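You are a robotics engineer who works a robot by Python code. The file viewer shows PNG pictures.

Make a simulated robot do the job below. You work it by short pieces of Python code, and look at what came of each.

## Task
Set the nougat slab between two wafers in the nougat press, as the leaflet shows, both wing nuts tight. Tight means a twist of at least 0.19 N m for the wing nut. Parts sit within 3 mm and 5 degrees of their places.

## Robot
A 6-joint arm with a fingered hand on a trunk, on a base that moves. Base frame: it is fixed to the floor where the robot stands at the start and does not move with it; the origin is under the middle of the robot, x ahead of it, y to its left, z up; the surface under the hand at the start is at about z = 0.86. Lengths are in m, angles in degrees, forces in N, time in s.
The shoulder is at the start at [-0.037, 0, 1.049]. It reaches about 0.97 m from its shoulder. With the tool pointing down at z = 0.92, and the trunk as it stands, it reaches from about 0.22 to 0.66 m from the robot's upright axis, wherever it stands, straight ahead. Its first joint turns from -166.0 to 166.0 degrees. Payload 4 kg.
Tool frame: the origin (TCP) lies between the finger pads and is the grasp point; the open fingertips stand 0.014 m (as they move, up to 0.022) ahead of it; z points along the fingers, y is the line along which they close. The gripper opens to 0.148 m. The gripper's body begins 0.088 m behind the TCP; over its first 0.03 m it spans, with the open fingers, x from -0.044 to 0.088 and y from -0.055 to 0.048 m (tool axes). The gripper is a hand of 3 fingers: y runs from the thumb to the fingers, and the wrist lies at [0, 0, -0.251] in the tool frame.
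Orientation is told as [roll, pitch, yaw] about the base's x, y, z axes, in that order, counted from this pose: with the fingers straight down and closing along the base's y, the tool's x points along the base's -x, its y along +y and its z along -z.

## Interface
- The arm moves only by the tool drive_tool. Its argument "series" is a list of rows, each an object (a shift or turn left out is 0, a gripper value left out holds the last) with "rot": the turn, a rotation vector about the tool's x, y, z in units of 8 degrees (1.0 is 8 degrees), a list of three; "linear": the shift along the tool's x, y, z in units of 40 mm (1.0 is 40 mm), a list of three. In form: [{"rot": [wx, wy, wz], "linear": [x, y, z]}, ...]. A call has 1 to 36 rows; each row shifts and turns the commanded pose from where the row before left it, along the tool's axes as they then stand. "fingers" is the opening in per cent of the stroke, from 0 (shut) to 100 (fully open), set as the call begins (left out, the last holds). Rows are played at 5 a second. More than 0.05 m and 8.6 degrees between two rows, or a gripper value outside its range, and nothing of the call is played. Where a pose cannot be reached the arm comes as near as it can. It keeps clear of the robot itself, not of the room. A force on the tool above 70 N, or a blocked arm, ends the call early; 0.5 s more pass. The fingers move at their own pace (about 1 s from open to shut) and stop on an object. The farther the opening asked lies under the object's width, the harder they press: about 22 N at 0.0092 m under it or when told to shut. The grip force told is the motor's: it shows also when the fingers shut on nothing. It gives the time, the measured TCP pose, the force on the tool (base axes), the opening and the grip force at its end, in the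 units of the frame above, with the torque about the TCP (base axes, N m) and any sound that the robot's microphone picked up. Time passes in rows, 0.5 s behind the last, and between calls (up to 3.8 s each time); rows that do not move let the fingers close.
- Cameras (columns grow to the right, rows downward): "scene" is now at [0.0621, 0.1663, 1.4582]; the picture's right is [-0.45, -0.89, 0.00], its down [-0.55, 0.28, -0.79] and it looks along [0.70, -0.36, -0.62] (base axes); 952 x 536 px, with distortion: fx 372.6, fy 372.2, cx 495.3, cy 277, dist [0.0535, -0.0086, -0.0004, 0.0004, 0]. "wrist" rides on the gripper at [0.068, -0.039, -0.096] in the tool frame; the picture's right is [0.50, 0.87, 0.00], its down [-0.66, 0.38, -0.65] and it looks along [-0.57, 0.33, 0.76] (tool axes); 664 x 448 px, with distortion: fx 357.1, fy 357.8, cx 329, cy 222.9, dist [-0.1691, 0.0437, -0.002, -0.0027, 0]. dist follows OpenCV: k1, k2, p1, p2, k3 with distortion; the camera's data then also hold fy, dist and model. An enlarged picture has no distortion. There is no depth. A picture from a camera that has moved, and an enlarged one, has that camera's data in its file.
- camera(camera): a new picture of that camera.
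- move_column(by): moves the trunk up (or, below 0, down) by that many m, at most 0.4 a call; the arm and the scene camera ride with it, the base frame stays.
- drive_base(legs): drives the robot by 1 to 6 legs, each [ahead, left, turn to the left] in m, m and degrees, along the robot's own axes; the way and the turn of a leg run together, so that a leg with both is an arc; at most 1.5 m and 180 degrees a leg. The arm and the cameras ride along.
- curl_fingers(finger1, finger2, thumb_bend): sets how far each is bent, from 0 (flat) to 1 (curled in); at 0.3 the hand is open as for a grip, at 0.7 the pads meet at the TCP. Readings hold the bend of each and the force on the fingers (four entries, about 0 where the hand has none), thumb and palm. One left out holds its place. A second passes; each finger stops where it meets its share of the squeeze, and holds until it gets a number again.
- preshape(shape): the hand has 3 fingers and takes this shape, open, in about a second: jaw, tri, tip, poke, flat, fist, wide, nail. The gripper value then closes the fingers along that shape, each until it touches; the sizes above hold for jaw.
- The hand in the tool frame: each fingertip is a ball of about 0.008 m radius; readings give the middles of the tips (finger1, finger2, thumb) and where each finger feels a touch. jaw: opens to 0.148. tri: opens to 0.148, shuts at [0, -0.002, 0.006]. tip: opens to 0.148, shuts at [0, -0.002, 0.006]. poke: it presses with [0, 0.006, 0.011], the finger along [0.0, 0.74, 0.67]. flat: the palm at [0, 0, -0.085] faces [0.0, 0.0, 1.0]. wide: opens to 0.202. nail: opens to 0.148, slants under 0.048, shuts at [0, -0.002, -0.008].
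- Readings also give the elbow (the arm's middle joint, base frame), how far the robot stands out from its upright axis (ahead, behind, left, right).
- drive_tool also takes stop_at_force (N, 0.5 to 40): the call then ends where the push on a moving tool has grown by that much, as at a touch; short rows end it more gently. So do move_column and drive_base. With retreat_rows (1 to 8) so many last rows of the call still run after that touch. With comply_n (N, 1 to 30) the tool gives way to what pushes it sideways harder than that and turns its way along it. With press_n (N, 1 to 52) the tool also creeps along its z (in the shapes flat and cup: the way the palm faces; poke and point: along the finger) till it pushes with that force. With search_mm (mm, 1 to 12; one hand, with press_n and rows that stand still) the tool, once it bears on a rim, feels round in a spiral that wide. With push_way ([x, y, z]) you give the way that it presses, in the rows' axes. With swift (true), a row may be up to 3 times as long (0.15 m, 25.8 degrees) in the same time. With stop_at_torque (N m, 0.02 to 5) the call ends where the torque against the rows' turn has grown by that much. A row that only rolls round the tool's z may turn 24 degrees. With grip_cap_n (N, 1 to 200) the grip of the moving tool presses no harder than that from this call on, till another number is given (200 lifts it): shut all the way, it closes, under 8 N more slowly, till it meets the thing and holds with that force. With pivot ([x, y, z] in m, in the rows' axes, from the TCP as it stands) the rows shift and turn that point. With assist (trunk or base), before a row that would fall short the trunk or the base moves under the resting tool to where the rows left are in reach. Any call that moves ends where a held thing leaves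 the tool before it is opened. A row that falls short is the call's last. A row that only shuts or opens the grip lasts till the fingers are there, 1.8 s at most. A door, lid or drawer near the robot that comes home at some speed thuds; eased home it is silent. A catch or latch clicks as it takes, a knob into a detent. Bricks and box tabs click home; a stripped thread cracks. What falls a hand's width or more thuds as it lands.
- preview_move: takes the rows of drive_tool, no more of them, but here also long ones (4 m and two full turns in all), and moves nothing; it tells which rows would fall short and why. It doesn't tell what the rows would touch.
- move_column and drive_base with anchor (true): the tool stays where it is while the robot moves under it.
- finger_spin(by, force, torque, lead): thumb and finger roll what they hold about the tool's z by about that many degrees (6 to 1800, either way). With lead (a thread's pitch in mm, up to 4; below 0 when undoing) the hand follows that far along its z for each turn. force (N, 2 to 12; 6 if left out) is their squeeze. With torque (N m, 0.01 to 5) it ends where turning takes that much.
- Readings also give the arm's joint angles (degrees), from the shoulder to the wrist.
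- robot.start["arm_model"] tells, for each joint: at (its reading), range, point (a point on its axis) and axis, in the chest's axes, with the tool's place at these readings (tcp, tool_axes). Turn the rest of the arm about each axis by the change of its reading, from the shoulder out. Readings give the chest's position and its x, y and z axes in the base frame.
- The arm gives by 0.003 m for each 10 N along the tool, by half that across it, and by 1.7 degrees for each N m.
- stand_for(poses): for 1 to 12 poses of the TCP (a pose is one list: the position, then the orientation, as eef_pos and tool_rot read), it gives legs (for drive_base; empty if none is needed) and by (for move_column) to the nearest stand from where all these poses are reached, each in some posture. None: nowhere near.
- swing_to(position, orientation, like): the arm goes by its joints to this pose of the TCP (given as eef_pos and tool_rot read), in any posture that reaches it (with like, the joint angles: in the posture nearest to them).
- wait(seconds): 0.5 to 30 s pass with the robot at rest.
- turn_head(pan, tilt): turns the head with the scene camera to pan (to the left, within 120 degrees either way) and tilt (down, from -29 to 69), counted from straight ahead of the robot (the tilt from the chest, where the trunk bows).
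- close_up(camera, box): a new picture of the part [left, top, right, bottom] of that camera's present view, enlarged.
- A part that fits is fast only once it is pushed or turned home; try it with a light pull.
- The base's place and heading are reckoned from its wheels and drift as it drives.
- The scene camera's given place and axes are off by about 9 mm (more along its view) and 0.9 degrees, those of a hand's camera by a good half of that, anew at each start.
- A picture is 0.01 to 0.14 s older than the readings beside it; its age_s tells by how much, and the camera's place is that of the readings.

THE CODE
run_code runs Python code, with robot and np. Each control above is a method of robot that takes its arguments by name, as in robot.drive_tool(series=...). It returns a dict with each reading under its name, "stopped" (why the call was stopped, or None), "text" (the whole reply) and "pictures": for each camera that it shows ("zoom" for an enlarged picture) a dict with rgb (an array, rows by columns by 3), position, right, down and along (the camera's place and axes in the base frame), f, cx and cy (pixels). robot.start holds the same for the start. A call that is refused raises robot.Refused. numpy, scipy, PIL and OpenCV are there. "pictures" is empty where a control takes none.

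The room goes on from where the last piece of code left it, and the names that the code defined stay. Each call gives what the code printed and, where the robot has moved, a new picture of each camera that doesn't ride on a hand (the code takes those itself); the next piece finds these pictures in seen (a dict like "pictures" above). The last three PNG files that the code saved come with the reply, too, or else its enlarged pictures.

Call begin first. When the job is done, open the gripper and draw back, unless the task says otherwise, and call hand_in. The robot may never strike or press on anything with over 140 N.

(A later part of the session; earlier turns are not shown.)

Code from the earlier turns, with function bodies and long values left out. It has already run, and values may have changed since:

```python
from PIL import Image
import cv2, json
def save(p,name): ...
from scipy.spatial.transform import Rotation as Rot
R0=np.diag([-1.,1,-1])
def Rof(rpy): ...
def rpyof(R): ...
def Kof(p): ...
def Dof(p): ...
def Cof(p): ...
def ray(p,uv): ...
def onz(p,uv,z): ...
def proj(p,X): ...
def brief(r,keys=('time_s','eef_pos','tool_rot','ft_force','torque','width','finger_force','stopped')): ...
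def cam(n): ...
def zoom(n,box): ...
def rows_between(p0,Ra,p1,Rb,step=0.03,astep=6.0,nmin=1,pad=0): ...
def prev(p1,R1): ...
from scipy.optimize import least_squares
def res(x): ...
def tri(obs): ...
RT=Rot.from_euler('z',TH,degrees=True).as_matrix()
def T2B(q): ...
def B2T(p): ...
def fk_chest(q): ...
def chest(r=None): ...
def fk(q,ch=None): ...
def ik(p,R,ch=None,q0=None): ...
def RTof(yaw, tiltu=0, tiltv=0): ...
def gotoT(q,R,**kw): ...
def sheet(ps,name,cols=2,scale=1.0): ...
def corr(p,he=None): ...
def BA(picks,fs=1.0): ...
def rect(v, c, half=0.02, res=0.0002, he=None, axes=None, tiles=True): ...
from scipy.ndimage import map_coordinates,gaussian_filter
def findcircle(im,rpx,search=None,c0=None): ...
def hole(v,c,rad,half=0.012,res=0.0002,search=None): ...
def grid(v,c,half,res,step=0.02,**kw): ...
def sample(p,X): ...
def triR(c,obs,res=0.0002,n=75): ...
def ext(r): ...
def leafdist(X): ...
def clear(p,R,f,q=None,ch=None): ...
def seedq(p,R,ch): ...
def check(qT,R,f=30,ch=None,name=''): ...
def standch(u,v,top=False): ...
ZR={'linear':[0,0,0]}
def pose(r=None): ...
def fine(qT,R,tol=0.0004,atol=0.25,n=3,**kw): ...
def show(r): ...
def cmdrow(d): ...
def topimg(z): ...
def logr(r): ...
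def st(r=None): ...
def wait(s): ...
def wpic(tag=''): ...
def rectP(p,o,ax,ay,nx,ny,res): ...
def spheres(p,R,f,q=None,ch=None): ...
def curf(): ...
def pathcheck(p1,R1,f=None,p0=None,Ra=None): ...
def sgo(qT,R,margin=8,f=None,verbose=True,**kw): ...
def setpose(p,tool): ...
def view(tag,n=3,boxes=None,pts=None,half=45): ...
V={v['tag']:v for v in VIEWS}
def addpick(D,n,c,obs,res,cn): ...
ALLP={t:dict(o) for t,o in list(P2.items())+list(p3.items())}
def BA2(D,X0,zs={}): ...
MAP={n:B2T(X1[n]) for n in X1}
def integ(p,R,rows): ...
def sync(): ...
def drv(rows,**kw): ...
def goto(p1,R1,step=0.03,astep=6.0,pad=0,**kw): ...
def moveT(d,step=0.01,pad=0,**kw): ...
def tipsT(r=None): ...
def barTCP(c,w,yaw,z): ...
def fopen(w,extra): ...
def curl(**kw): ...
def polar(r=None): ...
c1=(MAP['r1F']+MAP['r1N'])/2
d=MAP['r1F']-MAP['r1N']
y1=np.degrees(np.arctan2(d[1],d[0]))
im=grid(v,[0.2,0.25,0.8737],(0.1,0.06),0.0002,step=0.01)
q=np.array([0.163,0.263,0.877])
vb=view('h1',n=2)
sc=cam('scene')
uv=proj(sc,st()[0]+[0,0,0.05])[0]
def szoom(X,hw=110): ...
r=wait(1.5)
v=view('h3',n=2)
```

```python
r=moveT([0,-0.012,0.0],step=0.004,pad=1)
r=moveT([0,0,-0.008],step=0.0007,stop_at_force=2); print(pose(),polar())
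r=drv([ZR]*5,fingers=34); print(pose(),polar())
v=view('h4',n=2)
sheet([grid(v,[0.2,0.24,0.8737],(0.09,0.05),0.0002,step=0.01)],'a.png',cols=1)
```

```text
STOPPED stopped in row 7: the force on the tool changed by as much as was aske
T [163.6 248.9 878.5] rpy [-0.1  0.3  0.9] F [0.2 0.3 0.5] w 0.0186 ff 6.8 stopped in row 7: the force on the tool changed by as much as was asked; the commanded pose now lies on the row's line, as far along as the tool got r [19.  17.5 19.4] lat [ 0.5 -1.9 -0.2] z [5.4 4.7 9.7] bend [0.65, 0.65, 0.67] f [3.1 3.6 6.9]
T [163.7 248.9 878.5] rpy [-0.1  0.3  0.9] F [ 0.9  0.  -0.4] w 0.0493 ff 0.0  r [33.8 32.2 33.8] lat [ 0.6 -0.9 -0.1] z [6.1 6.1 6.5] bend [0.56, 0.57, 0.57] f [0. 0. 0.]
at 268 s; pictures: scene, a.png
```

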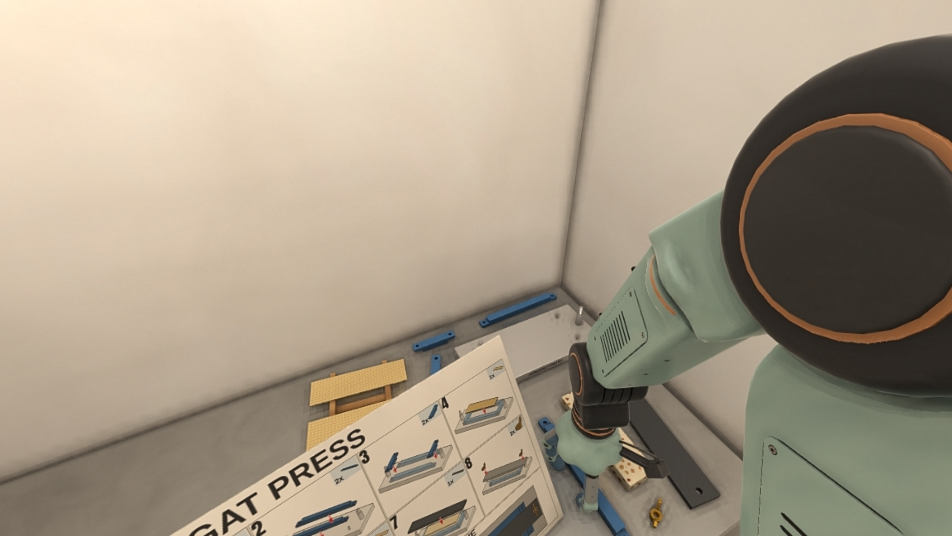

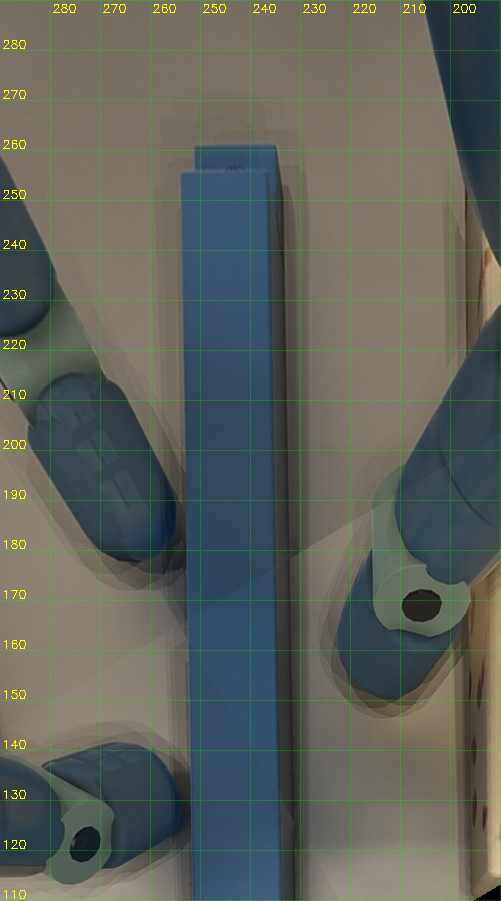

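```python
def ncc(ref,im,res):
    a=ref.astype(np.float32);b=im.astype(np.float32)
    m=cv2.matchTemplate(b,a,cv2.TM_CCOEFF_NORMED);_,mx,_,(x,y)=cv2.minMaxLoc(m)
    if 0<x<m.shape[1]-1 and 0<y<m.shape[0]-1:
        dx=0.5*(m[y,x-1]-m[y,x+1])/(m[y,x-1]-2*mx+m[y,x+1]);dy=0.5*(m[y-1,x]-m[y+1,x])/(m[y-1,x]-2*mx+m[y+1,x])
    else: dx=dy=0;mx=0
    return np.array([-(y+dy-(m.shape[0]-1)/2)*res,-(x+dx-(m.shape[1]-1)/2)*res,0]),mx
X0={n:T2B(MAP[n]) for n in MAP}; D={t:dict(o) for t,o in ALLP.items()}
for k,c in enumerate([[0.267,0.2,0.8825],[0.226,0.175,0.8825],[0.21,0.205,0.8825],[0.174,0.186,0.8825],[0.157,0.198,0.8825],[0.139,0.2,0.8825]]):
    c=np.array(c); ref=rect(V['c5'],c,0.009,0.0002); n='sl%d'%k; X0[n]=T2B(c); out=[]
    for t in ['c0','c1','c3','c4','c5','c6','c7','c8','d0','f0','f1','g0','e5']:
        im=rect(V[t],c,0.015,0.0002)
        if (im.sum(2)==0).mean()>0.02: continue
        d,mx=ncc(ref,im,0.0002)
        if mx>0.88: D.setdefault(t,{})[n]=proj(corr(V[t]),T2B(c+d))[0]; out.append((t,np.round(d[:2]*1000,1).tolist()))
    print(n,out)
for zs in ({},{'r1F':0.8677,'r2L':0.8677,'s1R':0.8754,'s2F':0.8754}):
    s,X1,sd=BA2(D,X0,zs); print('HE',s.x[:6],'sd',sd[:6],'cost',s.cost)
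    print({n:np.round(B2T(X1[n])*1000,1).tolist() for n in X1})
save(V['h4'],'a.png')
```

```text
sl0 [('c0', [0.9, 1.0]), ('c1', [0.3, -1.0]), ('c3', [0.8, 0.1]), ('c4', [0.6, -0.2]), ('c5', [-0.0, -0.0]), ('c6', [0.8, -0.3]), ('c7', [2.2, -0.4]), ('c8', [1.1, -0.8]), ('d0', [1.3, -0.1]), ('f0', [0.4, 0.2]), ('f1', [1.2, 1.0]), ('g0', [0.1, 0.5])]
sl1 [('c1', [0.4, -1.1]), ('c3', [1.0, 0.2]), ('c4', [0.6, -0.4]), ('c5', [0.0, 0.0]), ('c6', [0.9, -0.3]), ('c7', [2.2, -0.4]), ('d0', [1.2, -0.1]), ('f0', [0.3, 0.2]), ('f1', [1.2, 1.0]), ('g0', [0.2, 0.6])]
sl2 [('c1', [0.3, -1.1]), ('c3', [1.0, 0.0]), ('c4', [0.5, -0.3]), ('c5', [0.0, 0.0]), ('c6', [0.9, -0.3]), ('c7', [2.3, -0.4]), ('c8', [1.3, -0.7]), ('d0', [1.3, -0.0]), ('f0', [0.4, 0.3]), ('f1', [1.2, 0.9]), ('g0', [0.3, 0.6])]
sl3 [('c1', [0.3, -1.1]), ('c4', [0.5, -0.4]), ('c5', [-0.0, 0.0]), ('c6', [0.9, -0.3]), ('c7', [2.3, -0.4]), ('c8', [1.3, -0.7]), ('f0', [0.3, 0.3]), ('f1', [1.3, 0.9]), ('g0', [0.5, 0.7])]
sl4 [('c1', [0.3, -1.1]), ('c5', [0.0, -0.0]), ('c6', [0.9, -0.2]), ('c7', [2.4, -0.5]), ('c8', [1.4, -0.7]), ('f0', [0.4, 0.4]), ('f1', [1.3, 0.9]), ('g0', [0.6, 0.8])]
sl5 [('c1', [0.3, -1.1]), ('c5', [0.0, -0.0]), ('c6', [0.9, -0.2]), ('c7', [2.4, -0.5]), ('f1', [1.3, 0.9])]
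HE [-2.2702 -2.5086  1.416   5.9722 -1.5272 -3.9288] sd [0.6379 1.0696 1.2609 0.2859 1.0837 1.2739] cost 53.391612504427755
{'FL': [468.8, 276.9, 896.2], 'FR': [470.6, 78.5, 896.4], 'NL': [392.4, 275.9, 896.7], 'NR': [394.4, 77.9, 896.8], 'lidF': [327.0, 61.9, 868.9], 'lidN': [65.4, 97.0, 868.6], 'r1F': [267.7, 258.9, 866.7], 'r1N': [69.8, 257.2, 866.6], 'r2L': [548.0, 230.8, 866.6], 'r2R': [554.7, 33.0, 867.1], 's1L': [542.8, 394.9, 874.4], 's1R': [542.9, 318.8, 874.5], 's2F': [491.1, 370.5, 874.5], 's2N': [420.9, 399.6, 874.5], 'sl0': [268.1, 200.2, 882.8], 'sl1': [227.0, 175.3, 882.8], 'sl2': [211.0, 205.4, 882.8], 'sl3': [174.9, 186.5, 882.8], 'sl4': [157.9, 198.6, 882.9], 'sl5': [139.9, 200.6, 882.8], 'stL': [430.0, 309.3, 931.2], 'stR': [432.6, 45.2, 931.4]}
HE [-2.2494 -2.4826  1.3709  5.9635 -0.9204 -4.6292] sd [0.6212 1.0679 1.2614 0.2849 0.3308 0.3966] cost 53.67571742079137
{'FL': [468.8, 276.9, 897.2], 'FR': [470.6, 78.5, 897.4], 'NL': [392.4, 275.9, 897.7], 'NR': [394.4, 78.0, 897.8], 'lidF': [327.0, 61.9, 869.9], 'lidN': [65.5, 97.0, 869.6], 'r1F': [267.8, 258.9, 867.6], 'r1N': [69.9, 257.1, 867.6], 'r2L': [548.0, 230.8, 867.6], 'r2R': [554.7, 33.0, 868.1], 's1L': [542.8, 394.9, 875.4], 's1R': [542.9, 318.8, 875.5], 's2F': [491.1, 370.4, 875.4], 's2N': [420.9, 399.5, 875.5], 'sl0': [268.1, 200.2, 883.8], 'sl1': [227.0, 175.3, 883.7], 'sl2': [211.1, 205.4, 883.7], 'sl3': [175.0, 186.5, 883.8], 'sl4': [158.0, 198.6, 883.8], 'sl5': [140.0, 200.6, 883.7], 'stL': [430.0, 309.3, 932.2], 'stR': [432.7, 45.2, 932.3]}
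at 268 s; pictures: a.png
```

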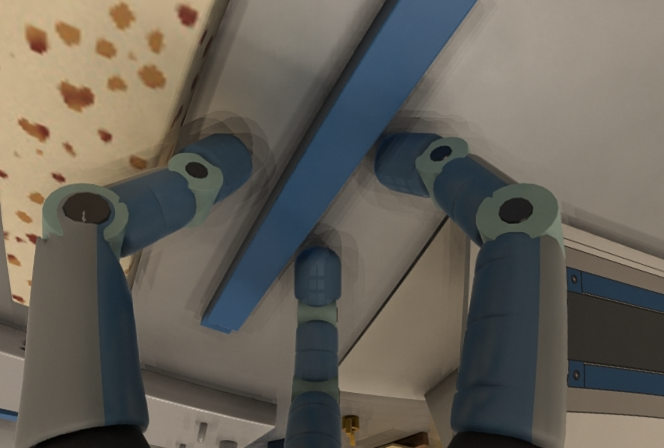

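```python
HE=s.x[:6]*1e-3; MAP={n:B2T(X1[n]) for n in X1}; ZTAB,ZTOP,ZPL=0.8677,0.8755,0.8842
moveT([0,0,0.05],step=0.005,stop_at_force=3)
H=[]
for tag,q,y in [('i0',[0.225,0.215,0.95],0),('i1',[0.25,0.2,0.95],40)]:
    sgo(q,RTof(y),f=60); v=view(tag,pts=[[0.268,0.245,ZTAB]],half=60); X,rr,sc_,im=hole(v,[0.268,0.245,ZTAB],0.0036); print(X,rr,sc_); H.append((X,im))
sheet([h[1] for h in H]+[V['i0']['rgb'],V['i1']['rgb']],'a.png',scale=0.7)
```

```text
T [226.9 216.  951. ] rpy [ 0.1 -0.4 -0. ] F [0.3 0.  0.8] w 0.0893 ff 0.0  ('leaf', (40, 'palm'))
[0.2669 0.2455 0.8677] 0.0035533414678643425 4.527807829960224
T [248.3 200.8 949.5] rpy [ 0.2  0.1 39.9] F [-0.2  0.2 -0.6] w 0.0894 ff 0.0  ('leaf', (61, 'palm'))
[0.2653 0.2452 0.8677] 0.0035581456298133646 4.787177035950526
at 273 s; pictures: scene, a.png
```

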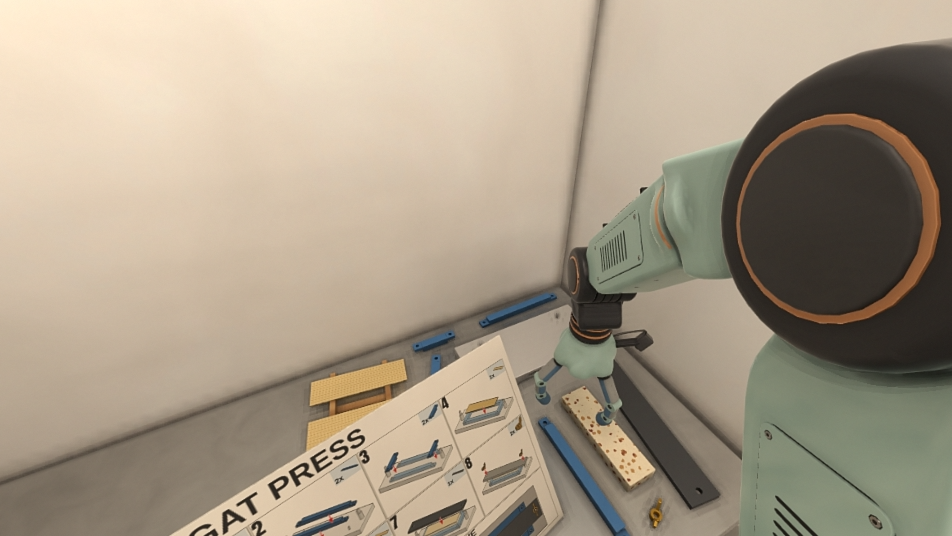

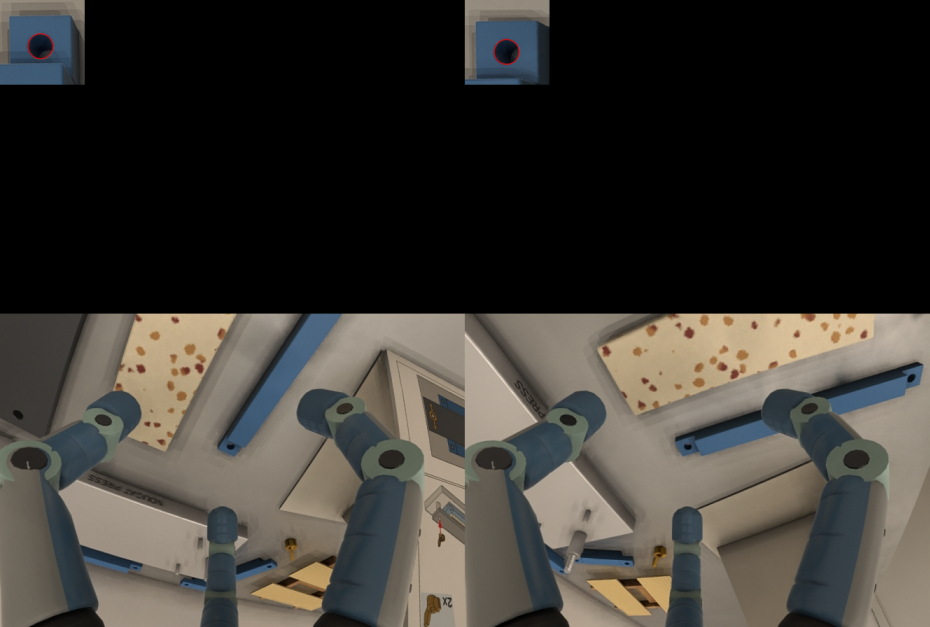

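```python
c1=np.array([0.1671,0.2443]); y1=0.6
q=np.array([c1[0],c1[1]+0.003,0.93]); sgo([0.2,0.22,0.95],RTof(y1),f=34); sgo(q,RTof(y1))
q[2]=0.8765; sgo(q,RTof(y1),step=0.003,stop_at_force=2.5)
def rtiles(tag,z=None):
    p,R=st(); pts=[B2T(p+R@np.array(x)) for x in ([-0.095,-0.003,0.002],[-0.05,-0.003,0.002],[0.0,-0.003,0.002],[0.04,-0.003,0.002])]
    return view(tag,pts=pts,half=55)
vb=rtiles('j0')
for f in (24,20,17,14.5):
    r=drv([ZR]*4,fingers=f,grip_cap_n=12); print(f,pose(),polar())
v=rtiles('j1')
sheet([grid(x,[0.19,0.245,ZTOP],(0.08,0.03),0.0002,step=0.01) for x in (vb,v)],'a.png')
```

```text
T [200.3 220.3 950.5] rpy [-0.  -0.1  0.6] F [-0.1  0.   0.5] w 0.0491 ff 0.1  ('leaf', (58, 'palm'))
T [167.8 247.8 930.7] rpy [-0.  -0.1  0.6] F [-0.6  0.7  0.7] w 0.0494 ff 0.1  ('leaf', (32, 'f2'))
T [167.6 246.8 876.3] rpy [-0.  -0.   0.7] F [0.5 0.3 0.8] w 0.0494 ff 0.0  ('leaf', (22, 'palm'))
24 T [168.  246.7 876.8] rpy [-0.  -0.1  0.6] F [-0.3 -0.2  0.4] w 0.0357 ff 0.1  r [26.  25.8 25.5] lat [-0.6 -0.2  0.2] z [6.5 5.8 6.6] bend [0.6, 0.6, 0.6] f [0.1 0.  0. ]
20 T [168.  246.7 876.8] rpy [-0.  -0.1  0.6] F [-0.3  0.5  0.5] w 0.0284 ff 0.0  r [21.8 22.6 23.3] lat [-0.2  0.3 -0.5] z [5.4 5.7 5.8] bend [0.62, 0.62, 0.63] f [0.  0.  0.2]
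17 T [168.  246.7 876.8] rpy [-0.  -0.1  0.6] F [0.3 0.2 0.7] w 0.0260 ff 1.6  r [18.5 20.4 20.4] lat [0.7 0.3 0. ] z [4.7 5.3 5.5] bend [0.65, 0.64, 0.63] f [1.7 1.  2.6]
14.5 T [168.  246.7 876.8] rpy [-0.  -0.1  0.6] F [-1.  -0.2 -0.8] w 0.0242 ff 7.7  r [14.  13.2 19.7] lat [ 1.9 -2.7  0.1] z [3.3 2.7 5.8] bend [0.68, 0.68, 0.63] f [4.2 4.  8.1]
at 287 s; pictures: scene, a.png
```

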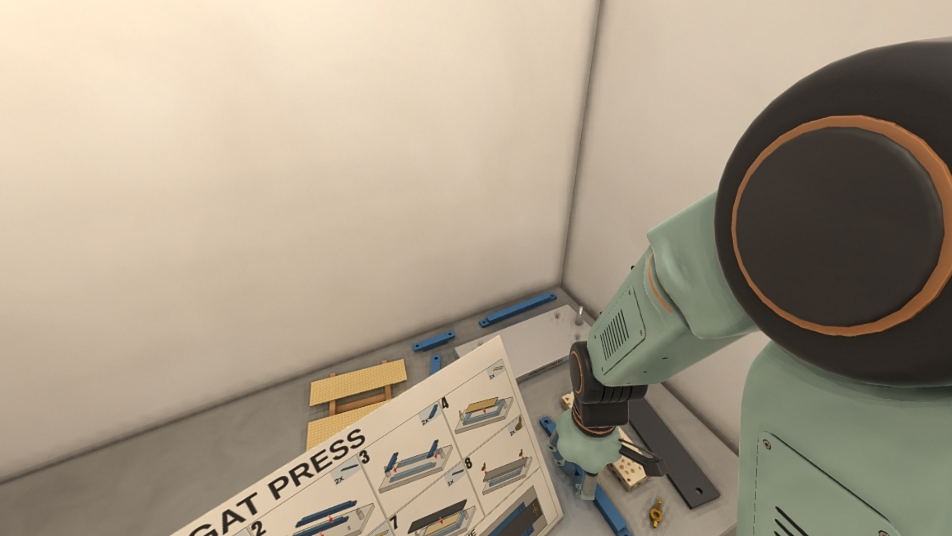

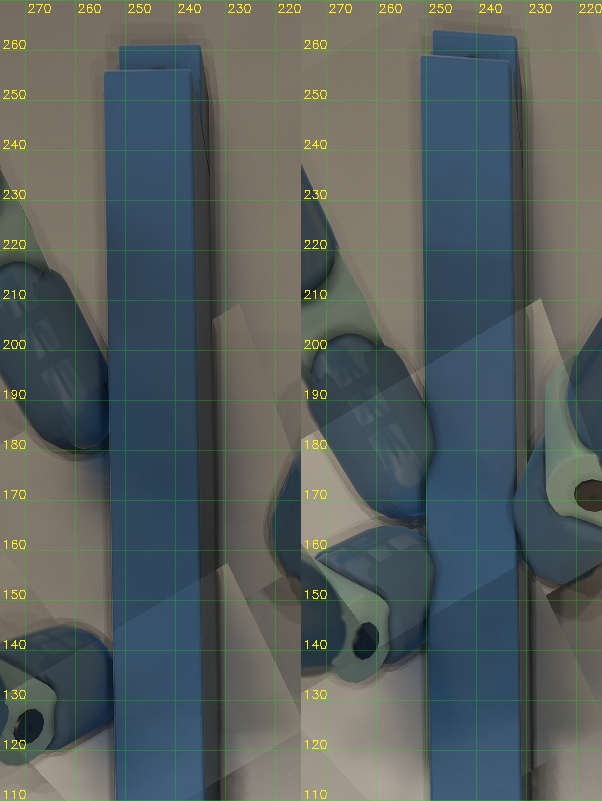

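```python
def edgeobs(v,segs,P,R,search=0.0012,n=14,draw=None):
    # segs in object frame; P,R object pose in base frame. returns list of (tile, point_obj, found_uv, normal)
    out=[];tiles=[corr(t) for t in (v['tiles'] or [v])]
    for t,t0 in zip(tiles,(v['tiles'] or [v])):
        if 'sm' not in t0: t0['sm']=cv2.GaussianBlur(t0['rgb'].astype(np.float32),(0,0),1.0)
        t['sm']=t0['sm']
    for si,(a,b) in enumerate(segs):
        a=np.array(a,float);b=np.array(b,float)
        for s_ in np.linspace(0,1,n):
            x=a+(b-a)*s_;X=P+R@x;best=None
            for ti,t in enumerate(tiles):
                dep=(X-t['position'])@t['along']
                if dep<0.02: continue
                uv,uv2=proj(t,[X,X+R@(b-a)/np.linalg.norm(b-a)*1e-4]);h,w=t['rgb'].shape[:2];spx=max(3,search*t['f']/dep);m=min(uv[0],w-uv[0],uv[1],h-uv[1])-spx-3
                if m>0 and (best is None or m>best[0]): best=(m,ti,uv,uv2,spx,dep)
            if best is None: continue
            _,ti,uv,uv2,spx,dep=best;t=tiles[ti];d=(uv2-uv)/np.linalg.norm(uv2-uv);nn=np.array([-d[1],d[0]])
            ks=np.arange(-spx,spx+0.01,0.5);pp=uv+ks[:,None,None]*nn+np.arange(-3,4)[None,:,None]*d
            prof=np.stack([map_coordinates(t['sm'][...,c],[pp[...,1],pp[...,0]],order=1).mean(1) for c in range(3)],-1)
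            g=np.linalg.norm(np.gradient(prof,axis=0),axis=1)*2;k=int(np.argmax(g*np.exp(-0.5*(ks/spx/1.2)**2)))
            if k in (0,len(ks)-1) or g[k]<1.5: continue
            den=g[k-1]-2*g[k]+g[k+1];off=np.clip(0.5*(g[k-1]-g[k+1])/den,-1,1) if den<0 else 0
            out.append(dict(t=t,ti=ti,x=x,uv=uv+(ks[k]+off*0.5)*nn,n=nn,mm=dep/t['f']*1000,si=si))
    return out
def fitpose(v,segs,P,R,dof=(0,1,2,3,4,5),searches=(0.003,0.0012,0.0006),prior=(0.004,0.004,0.004,0.1,0.05,0.05),bias=None,n=14):
    P0,R0_=P.copy(),R.copy();x=np.zeros(6);dof=list(dof)
    def T(xx): return P0+R0_@xx[:3],R0_@Rot.from_rotvec(xx[3:]).as_matrix()
    for se in searches:
        ob=edgeobs(v,segs,*T(x),se,n)
        def f(y):
            xx=np.zeros(6);xx[dof]=y;Pp,Rr=T(xx)
            return np.r_[[((proj(o['t'],Pp+Rr@o['x'])[0]-o['uv'])@o['n'])*o['mm']-(bias[o['si']] if bias is not None else 0) for o in ob],(xx/np.array(prior))[dof]*0.05]
        s=least_squares(f,x[dof],loss='cauchy',f_scale=0.1,x_scale=1e-3);x[dof]=s.x
    res=s.fun[:len(ob)];si=np.array([o['si'] for o in ob])
    return T(x)+(dict(x=x,ob=ob,res=res,per=[(int((si==k).sum()),round(float(np.median(res[si==k])),2)) if (si==k).any() else None for k in range(len(segs))]),)
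def overlay(v,segs,P,R,ob=None):
    ims=[]
    for ti,t in enumerate(v['tiles'] or [v]):
        im=np.ascontiguousarray(t['rgb']).copy();tc=corr(t)
        for a,b in segs:
            X=P+(np.array(a)+np.outer(np.linspace(0,1,12),np.array(b)-np.array(a)))@R.T
            if ((X-tc['position'])@tc['along']).min()<0.02: continue
            cv2.polylines(im,[np.clip(proj(tc,X)*8,-1e6,1e6).astype(np.int32)],False,(255,60,0),1,cv2.LINE_AA,3)
        for o in ob or []:
            if o['ti']==ti: cv2.circle(im,(int(o['uv'][0]),int(o['uv'][1])),2,(0,255,0),-1)
        ims.append(im)
    return ims
RW,RH,Rh,Lm,Lt=0.0086,0.0155,0.0077,0.0895,0.1077
LSEG=[([0.035,RW,RH],[Lm-0.003,RW,RH]),([0.025,-RW,RH],[Lm-0.003,-RW,RH]),([Lm,-RW+.002,RH],[Lm,RW-.002,RH]),([Lt,-RW+.002,Rh],[Lt,RW-.002,Rh]),([-0.06,RW,RH],[-0.036,RW,RH]),([-0.06,-RW,RH],[-0.016,-RW,RH]),([Lt-0.006,RW,Rh],[Lt-0.001,RW,Rh])]
Rr=RT@Rot.from_euler('z',y1,degrees=True).as_matrix(); Pr=T2B([c1[0],c1[1],0.86])
P_,R_,o=fitpose(vb,LSEG,Pr,Rr,dof=(0,1,5)); print(o['x'],o['per']); sheet(overlay(vb,LSEG,P_,R_,o['ob']),'a.png',scale=0.8)
P_,R_,o=fitpose(vb,LSEG,Pr,Rr); print(o['x'],o['per'])
P_,R_,o=fitpose(v,LSEG,Pr,Rr); print(o['x'],o['per'])
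r=moveT([0,0,0.03],step=0.004,stop_at_force=4); print(pose(),polar())
HELD=[([x,-0.005,0.008],0.012) for x in np.linspace(-0.1,0.1,9)]
sgo([0.2,0.2,0.96],RTof(y1),step=0.015); print(polar())
v2=rtiles('j2'); 
def carry(P,R,va,vb_): # object pose moved rigidly with the tool from view va to view vb_
    (pa,Ra),(pb,Rb)=va['tool'],vb_['tool']; return pb+Rb@Ra.T@(P-pa),Rb@Ra.T@R
P2_,R2_,o=fitpose(v2,LSEG,*carry(P_,R_,v,v2)); print(o['x'],o['per']); sheet(overlay(v2,LSEG,P2_,R2_,o['ob']),'b.png',scale=0.8)
```

```text
[-0.0007 -0.0001  0.      0.      0.      0.0059] [(14, 0.07), (14, -0.11), (14, -0.18), (14, 0.04), (14, 0.05), (12, -0.25), (14, -0.0)]
[-0.0016 -0.0007  0.0016 -0.0015  0.0103  0.01  ] [(14, 0.02), (14, -0.01), (14, -0.0), (14, 0.01), (14, -0.02), (11, 0.0), (14, -0.03)]
[-0.0002 -0.0055  0.0008  0.1133 -0.0015  0.0563] [(6, -0.3), (10, -0.1), (7, 0.0), (4, 0.02), None, None, (14, 0.02)]
T [167.4 246.6 905.7] rpy [-0.1 -0.1  0.6] F [-0.5  0.1 -0.8] w 0.0240 ff 6.2  r [14.  14.4 19.7] lat [ 1.9 -2.9  0.1] z [3.3 2.8 5.8] bend [0.68, 0.68, 0.63] f [3.5 2.7 6.2]
T [200.5 199.2 959.5] rpy [ 0.  -0.   0.7] F [-0.1  0.1 -1.6] w 0.0234 ff 4.2  ('leaf', (42, 'palm'))
r [16.2 14.8 19.7] lat [ 2.8 -2.2  0.1] z [3.8 3.4 5.8] bend [0.67, 0.68, 0.64] f [2.1 1.9 4. ]
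[-0.019   0.0008  0.0131 -0.0311  0.0172 -0.0538] [(14, -0.04), (14, 0.0), (14, 0.01), (14, -0.0), (5, 0.04), (6, -0.66), (14, 0.02)]
at 291 s; pictures: scene, a.png, b.png
```

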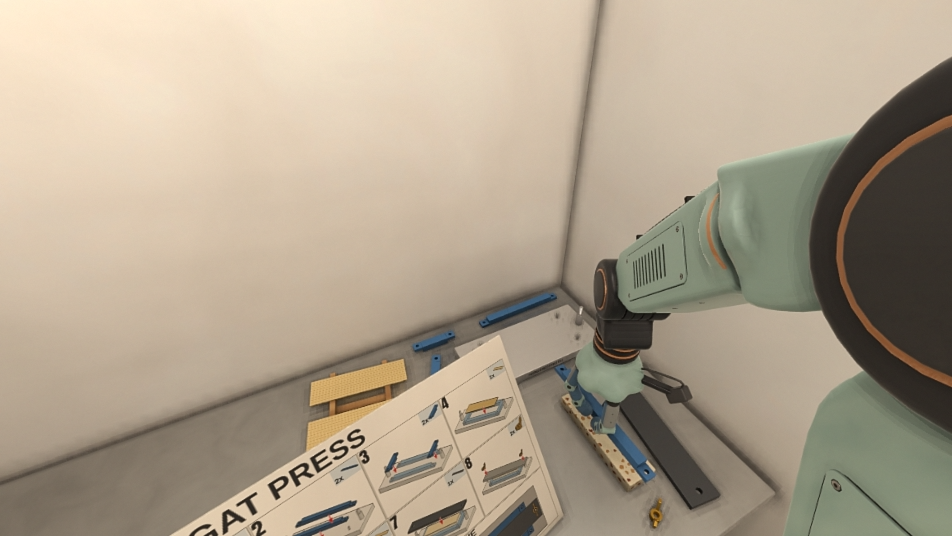

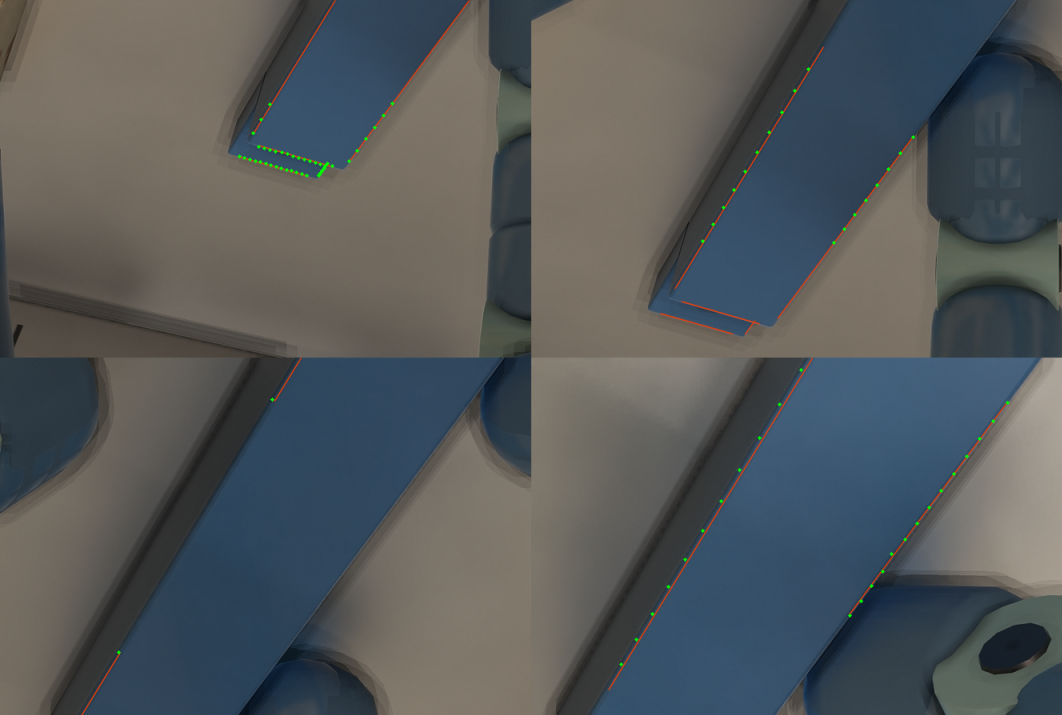

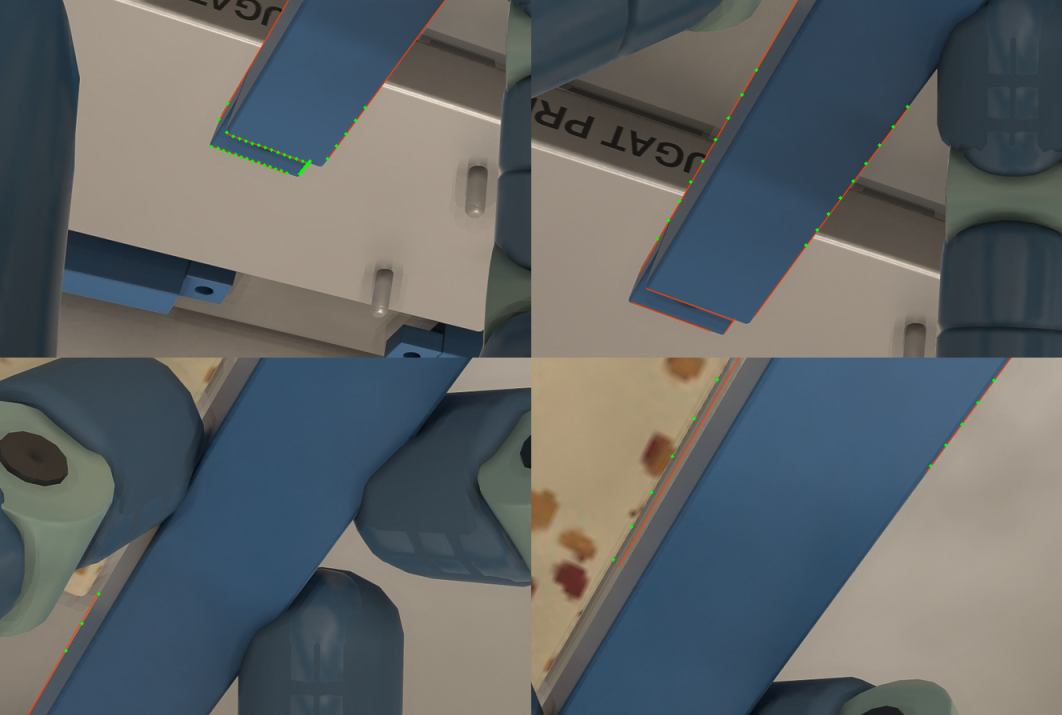

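```python
RW=0.00875
def lseg(RW,RH=0.0155,Rh=0.0077,Lm=0.0895,Lt=0.1077):
    return [([0.035,RW,RH],[Lm-0.003,RW,RH]),([-0.06,RW,RH],[-0.036,RW,RH]),([0.025,-RW,0],[Lt-0.006,-RW,0]),([-0.06,-RW,0],[-0.018,-RW,0]),([Lt,-RW+.002,Rh],[Lt,RW-.002,Rh]),
            ([0.025,-RW,RH],[Lm-0.003,-RW,RH]),([-0.06,-RW,RH],[-0.018,-RW,RH]),([Lm,-RW+.002,RH],[Lm,RW-.002,RH]),([Lt-0.006,RW,Rh],[Lt-0.001,RW,Rh])]
LSEG=lseg(RW)
def inhand(P,R,v):
    p,Rt=v['tool']; return Rt.T@(P-p),Rt.T@R
def showin(P,R,v):
    a,b=inhand(P,R,v); return 'in tool %s rot %s'%(np.round(a*1000,2),np.round(Rot.from_matrix(R0@b).as_euler('xyz',degrees=True),2))
def fitrail(v,P,R,segs=None,**kw):
    segs=segs or LSEG
    P,R,o=fitpose(v,segs[:5],P,R,dof=(0,1,5),searches=(0.002,0.001))
    return fitpose(v,segs,P,R,searches=(0.0008,0.0005),**kw)
Pa,Ra_,o=fitrail(vb,Pr,Rr,dof=(0,1,5)); print('table 3dof',showin(Pa,Ra_,vb),o['per'])
Pb,Rb_,o=fitrail(vb,Pr,Rr); print('table 6dof',showin(Pb,Rb_,vb),o['per'])
Pi=Pa+Ra_@[0,-0.0024,0.001]; Ri=Ra_@Rot.from_rotvec([0.04,0,0]).as_matrix()
Pc,Rc_,o=fitrail(v,Pi,Ri); print('closed',showin(Pc,Rc_,v),o['per'])
Pd,Rd_,o=fitrail(v2,*carry(Pc,Rc_,v,v2)); print('lifted',showin(Pd,Rd_,v2),o['per'])
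sheet(overlay(v2,LSEG,Pd,Rd_,o['ob']),'b.png',scale=0.8)
```

```text
table 3dof in tool [ 1.15 -2.68 16.31] rot [0.02 0.03 0.25] [(14, 0.02), (14, -0.04), (14, -0.09), (10, 0.09), (14, 0.04), (14, 0.11), (12, -0.04), (14, -0.18), (14, -0.05)]
table 6dof in tool [-1.03 -2.49 16.73] rot [0.18 0.54 0.45] [(14, 0.05), (14, -0.03), (14, -0.14), (11, 0.05), (14, -0.0), (14, 0.0), (12, -0.03), (14, -0.01), (14, -0.07)]
closed in tool [-0.15 -5.32 15.61] rot [2.96 0.57 0.35] [(14, 0.02), (14, 0.02), (14, 0.08), (10, -0.01), (14, -0.01), (14, -0.11), (11, 0.0), (14, 0.01), (14, -0.04)]
lifted in tool [ 2.1  -5.15 15.21] rot [ 4.09  0.22 -0.17] [(14, 0.04), (14, -0.02), (14, -0.01), (9, 0.04), (14, 0.02), (14, -0.01), (11, -0.01), (14, -0.02), (14, -0.01)]
at 291 s; pictures: b.png
```

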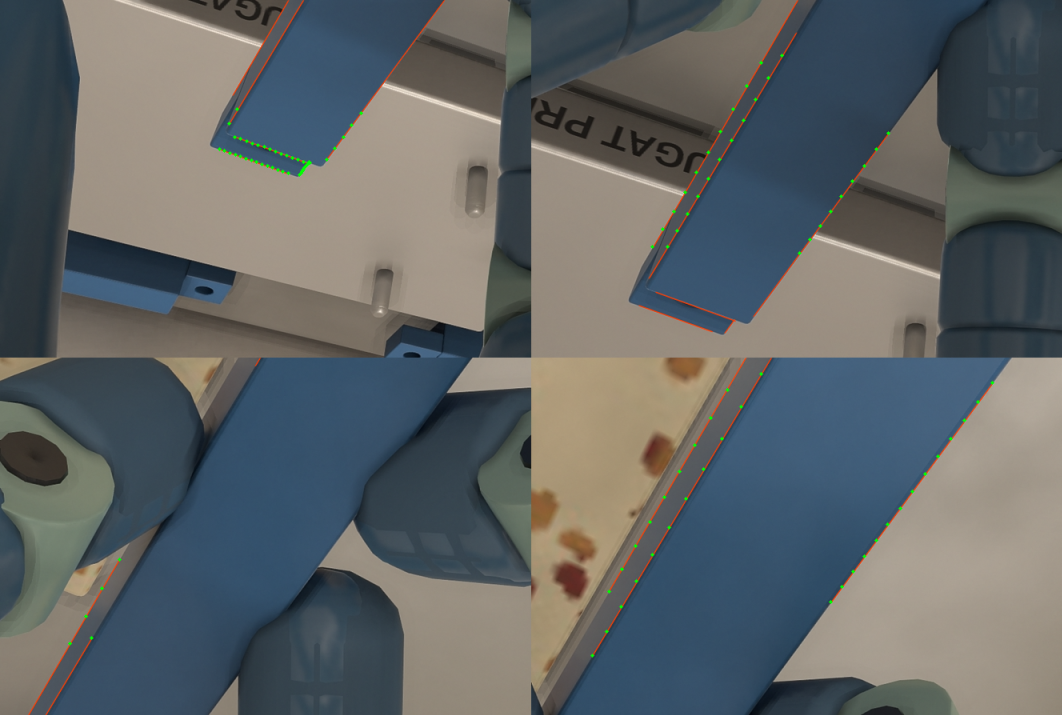

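```python
GP=np.array([0.0008,-0.00515,0.0153]); GR=R0@Rot.from_euler('xyz',[4.0,0.0,0.0],degrees=True).as_matrix()
def toolfor(cT,az,GP_=None,GR_=None):
    GP_=GP if GP_ is None else GP_; GR_=GR if GR_ is None else GR_
    Ro=RT@Rot.from_euler('z',az,degrees=True).as_matrix(); Rt=Ro@GR_.T; return B2T(T2B(cT)-Rt@GP_),Rt
def objpose(v=None):
    p,R=v['tool'] if v else st(); return p+R@GP,R@GR
cN=(MAP['NL']+MAP['NR'])/2; d=MAP['NR']-MAP['NL']; azN=np.degrees(np.arctan2(d[1],d[0])); print(cN,azN)
sgo([0.26,0.165,0.97],RTof(0),step=0.015); sgo([0.30,0.165,0.97],RTof(-90),astep=4)
q,R=toolfor([cN[0]+0.018,cN[1],0.94],azN); sgo(q,R,step=0.015,astep=3)
q,R=toolfor([cN[0]+0.018,cN[1],0.9025],azN); sgo(q,R,step=0.008); print(polar())
v=rtiles('k0'); P_,R_,o=fitrail(v,*objpose(v)); print(showin(P_,R_,v),o['per'])
ims=[]
for n in ('NR','FR','stR'):
    im=rect(v,MAP[n],0.012,0.0001); cv2.drawMarker(im,(120,120),(255,0,0),0,10); ims.append(im)
sheet(ims,'a.png',cols=3)
sheet(overlay(v,LSEG,P_,R_,o['ob'])[:2],'b.png')
```

```text
[0.3934 0.1769 0.8977] -89.42382665398834
T [258.5 163.8 968.7] rpy [-0.1 -0.   0.1] F [ 0.  -0.4 -1. ] w 0.0232 ff 4.7  ('leaf', (86, 'palm'))
T [300.1 164.7 969.3] rpy [  0.1   0.2 -90.1] F [ 0.2  1.  -1.5] w 0.0232 ff 5.0  ('leaf', (61, 'cam'))
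T [417.4 176.2 955.2] rpy [ -3.7   0.1 -89.7] F [ 0.1 -0.1 -1.1] w 0.0234 ff 5.8  ('leaf', (64, 'cam'))
T [418.9 176.1 917.5] rpy [ -3.7   0.1 -89.7] F [ 0.2 -0.3 -0.7] w 0.0220 ff 2.5  ('right', (84, 'held'))
r [15.7 15.3 19.7] lat [ 2.4 -2.5  0.1] z [3.7 4.3 5.8] bend [0.67, 0.67, 0.64] f [2.3 2.2 4.4]
in tool [ 0.13 -5.13 15.93] rot [2.71 0.82 0.05] [(14, 0.04), (14, 0.0), (14, 0.01), (10, -0.0), (14, -0.04), (13, 0.02), (12, -0.03), (12, 0.35), (14, -0.1)]
at 301 s; pictures: scene, a.png, b.png
```

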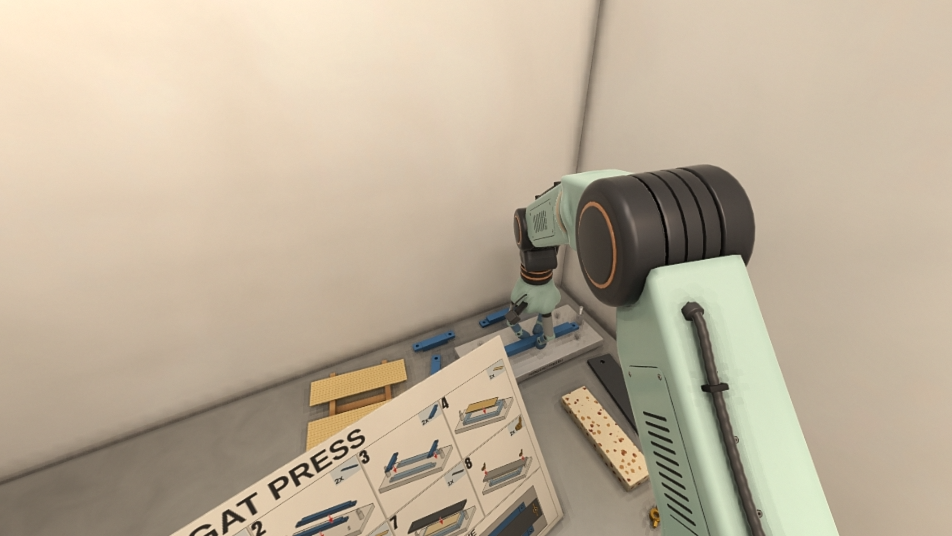

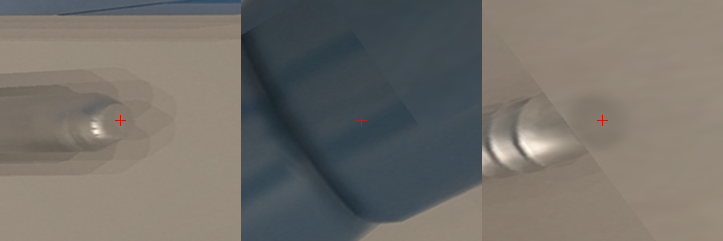

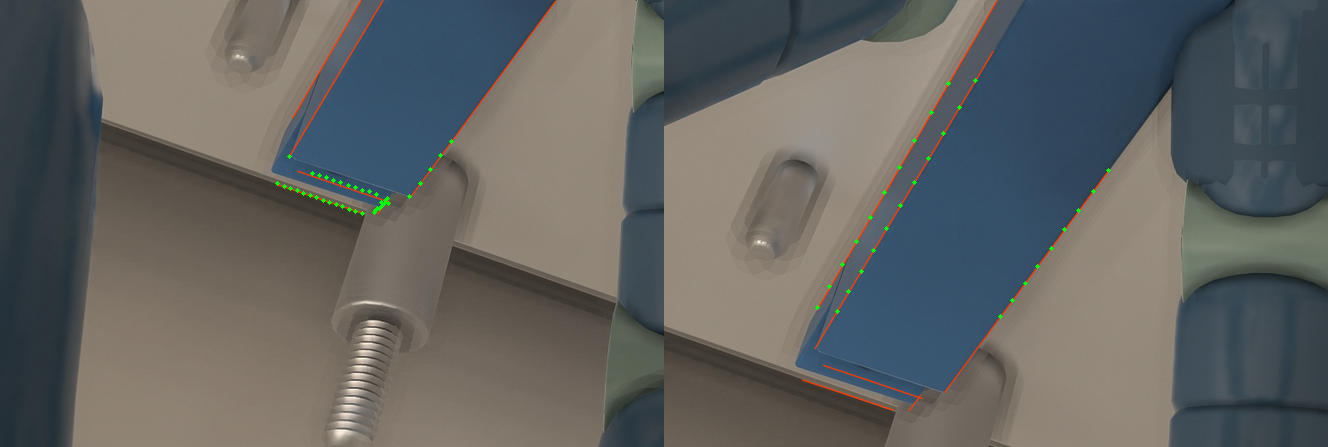

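```python
CW={'M':np.eye(3)}
_eo=edgeobs
def prep(v,M):
    for t in (v['tiles'] or [v]): t['sm']=cv2.GaussianBlur(t['rgb'].astype(np.float32)@np.array(M,np.float32).T,(0,0),1.0)
MB=[[-1,0,1],[0.1,0.1,0.1],[0,0,0]]
def fitrail(v,P,R,segs=None,M=MB,coarse=5,**kw):
    segs=segs or LSEG; prep(v,M)
    sil=[segs[i] for i in (0,1,2,3,4)]
    P,R,o=fitpose(v,sil,P,R,dof=(0,1,5),searches=(0.0015,0.0008))
    return fitpose(v,segs,P,R,searches=(0.0006,0.0004),**kw)
for nm,vv,init in (('j0',V['j0'],(Pa,Ra_)),('j2',V['j2'],(Pd,Rd_)),('k0',V['k0'],carry(Pd,Rd_,V['j2'],V['k0']))):
    P_,R_,o=fitrail(vv,*init); print(nm,showin(P_,R_,vv),o['per'])
sheet(overlay(vv,LSEG,P_,R_,o['ob'])[:2],'b.png')
z=szoom(T2B([0.42,0.075,0.9]),hw=40); im=np.ascontiguousarray(z['rgb']).copy()
for n in ('NR','FR','stR'): cv2.drawMarker(im,tuple(int(a) for a in proj(z,T2B(MAP[n]))[0]),(255,0,0),0,10)
cv2.drawMarker(im,tuple(int(a) for a in proj(z,P_+R_@[0.099,0,Rh])[0]),(0,255,0),0,10)
Image.fromarray(im).save('a.png'); ZS=z
```

```text
j0 in tool [ 3.06 -3.09 15.22] rot [0.28 0.01 0.27] [(14, 0.01), (14, 0.02), (4, 0.03), (2, 0.05), (14, -0.03), (14, 0.06), (11, -0.05), (14, 0.04), (14, -0.05)]
j2 in tool [ 2.77 -5.09 15.49] rot [ 3.93 -0.13 -0.27] [(14, 0.01), (14, 0.01), (14, 0.01), (9, 0.01), (14, -0.02), (14, 0.02), (11, -0.05), (14, 0.04), (14, -0.04)]
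k0 in tool [-0.55 -5.1  16.07] rot [2.63 0.94 0.09] [(14, 0.05), (14, -0.01), (14, -0.0), (10, 0.01), (14, -0.0), (13, 0.02), (12, -0.02), (2, -0.05), (11, -0.05)]
at 301 s; pictures: b.png, a.png
```

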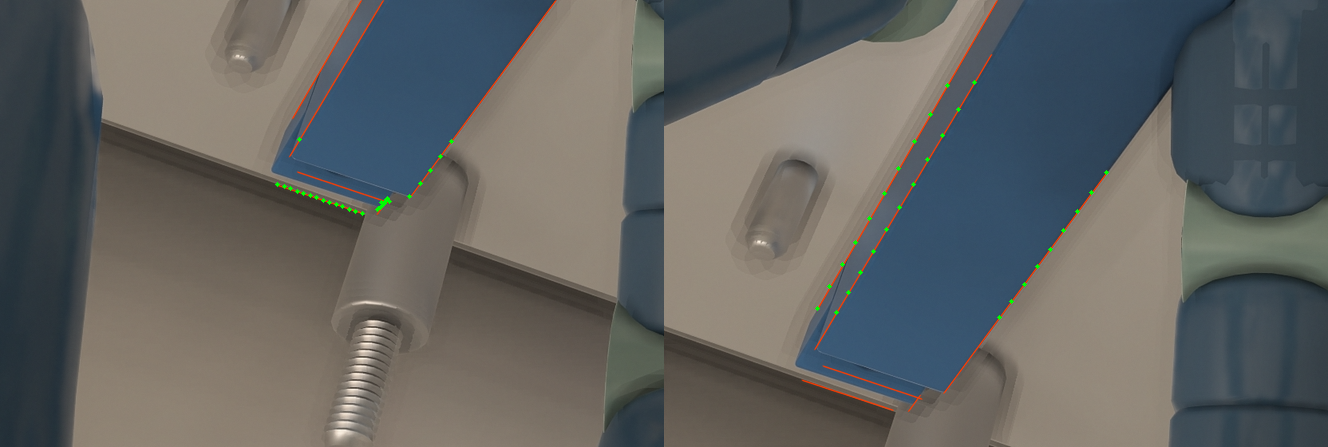

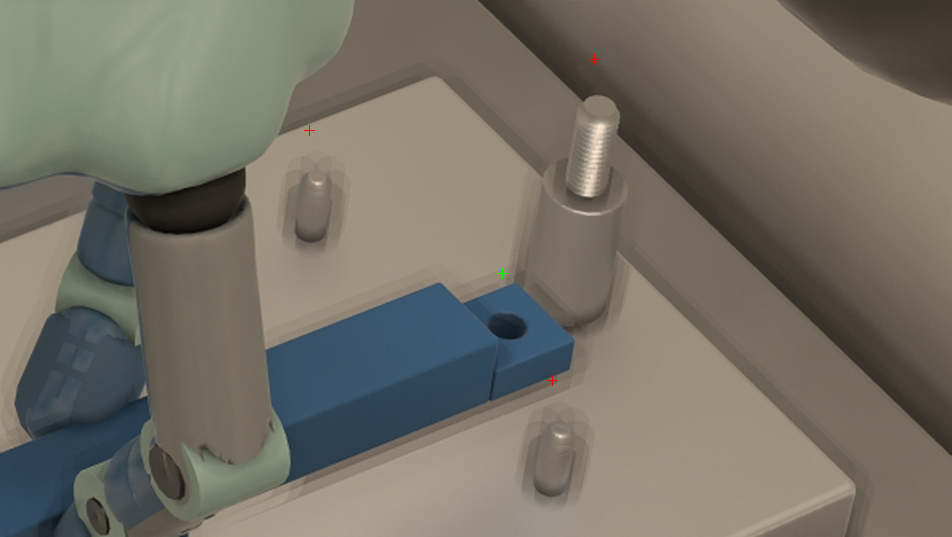

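```python
SHE=np.zeros(6)
def regscene(z,obs,he0=None):
    # small rotation of the scene camera so that mapped points fall on their pixels
    X=T2B(np.array([o[0] for o in obs]));uv=np.array([o[1] for o in obs],float);he0=SHE if he0 is None else he0
    s=least_squares(lambda x:np.r_[(proj(corr(z,x*1e-3),X)-uv).ravel()/1.5,(x[:3]-he0[:3]*1e3)/10,(x[3:]-he0[3:]*1e3)/7],he0*1e3)
    print('reg res',np.round(s.fun[:-6]*1.5,1),np.round(s.x,1)); return corr(z,s.x*1e-3)
zc=regscene(ZS,[(MAP['NR'],(560,429)),(MAP['FR'],(317,177)),(MAP['stR'],(599,107))])
t0=corr(V['k0']['tiles'][0])
A_,e=tri([(zc,(573,337)),(t0,(272,171))]); B_,e2=tri([(zc,(514,283)),(t0,(375,207))]); print(B2T(A_),e,B2T(B_),e2,np.linalg.norm(A_-B_))
zt=(A_[2]+B_[2])/2; hR=B2T(onz(zc,(507,326),zt))[0]; print('hole',hR)
print('expected',B2T(objpose(V['k0'])[0]+objpose(V['k0'])[1]@[0.099,0,Rh]))
def rectTool(v,c,hx,hy,res=0.0002):
    p,R=v['tool']; vv=dict(v); 
    def tf(t):
        t=dict(t); t['position']=T2B(R0@R.T@(np.array(t['position'])-p)); M=RT@R0@R.T@Cof(t); t['right'],t['down'],t['along']=M.T; return t
    vv=tf(v); vv['tiles']=[tf(t) for t in v['tiles']]
    return grid(vv,R0@np.array(c),(hx,hy),res,step=0.01)
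sheet([rectTool(V[t],[-0.02,-0.005,0.0],0.085,0.02) for t in ('j0','j1','j2','k0')],'a.png',cols=4)
```

```text
reg res [-0.4 -0.3 -0.6  0.3  0.9 -0. ] [ 5.7 -1.5  2.7  0.  -4.8 -2.1]
[0.4056 0.0678 0.9062] [[-0.1, 2.0], [0.5, 2.4]] [0.4218 0.0691 0.9067] [[0.0, 1.0], [0.3, 1.1]] 0.016322659833672055
hole [0.4137 0.0767 0.9064]
expected [0.4133 0.0779 0.9101]
at 301 s; pictures: a.png
```

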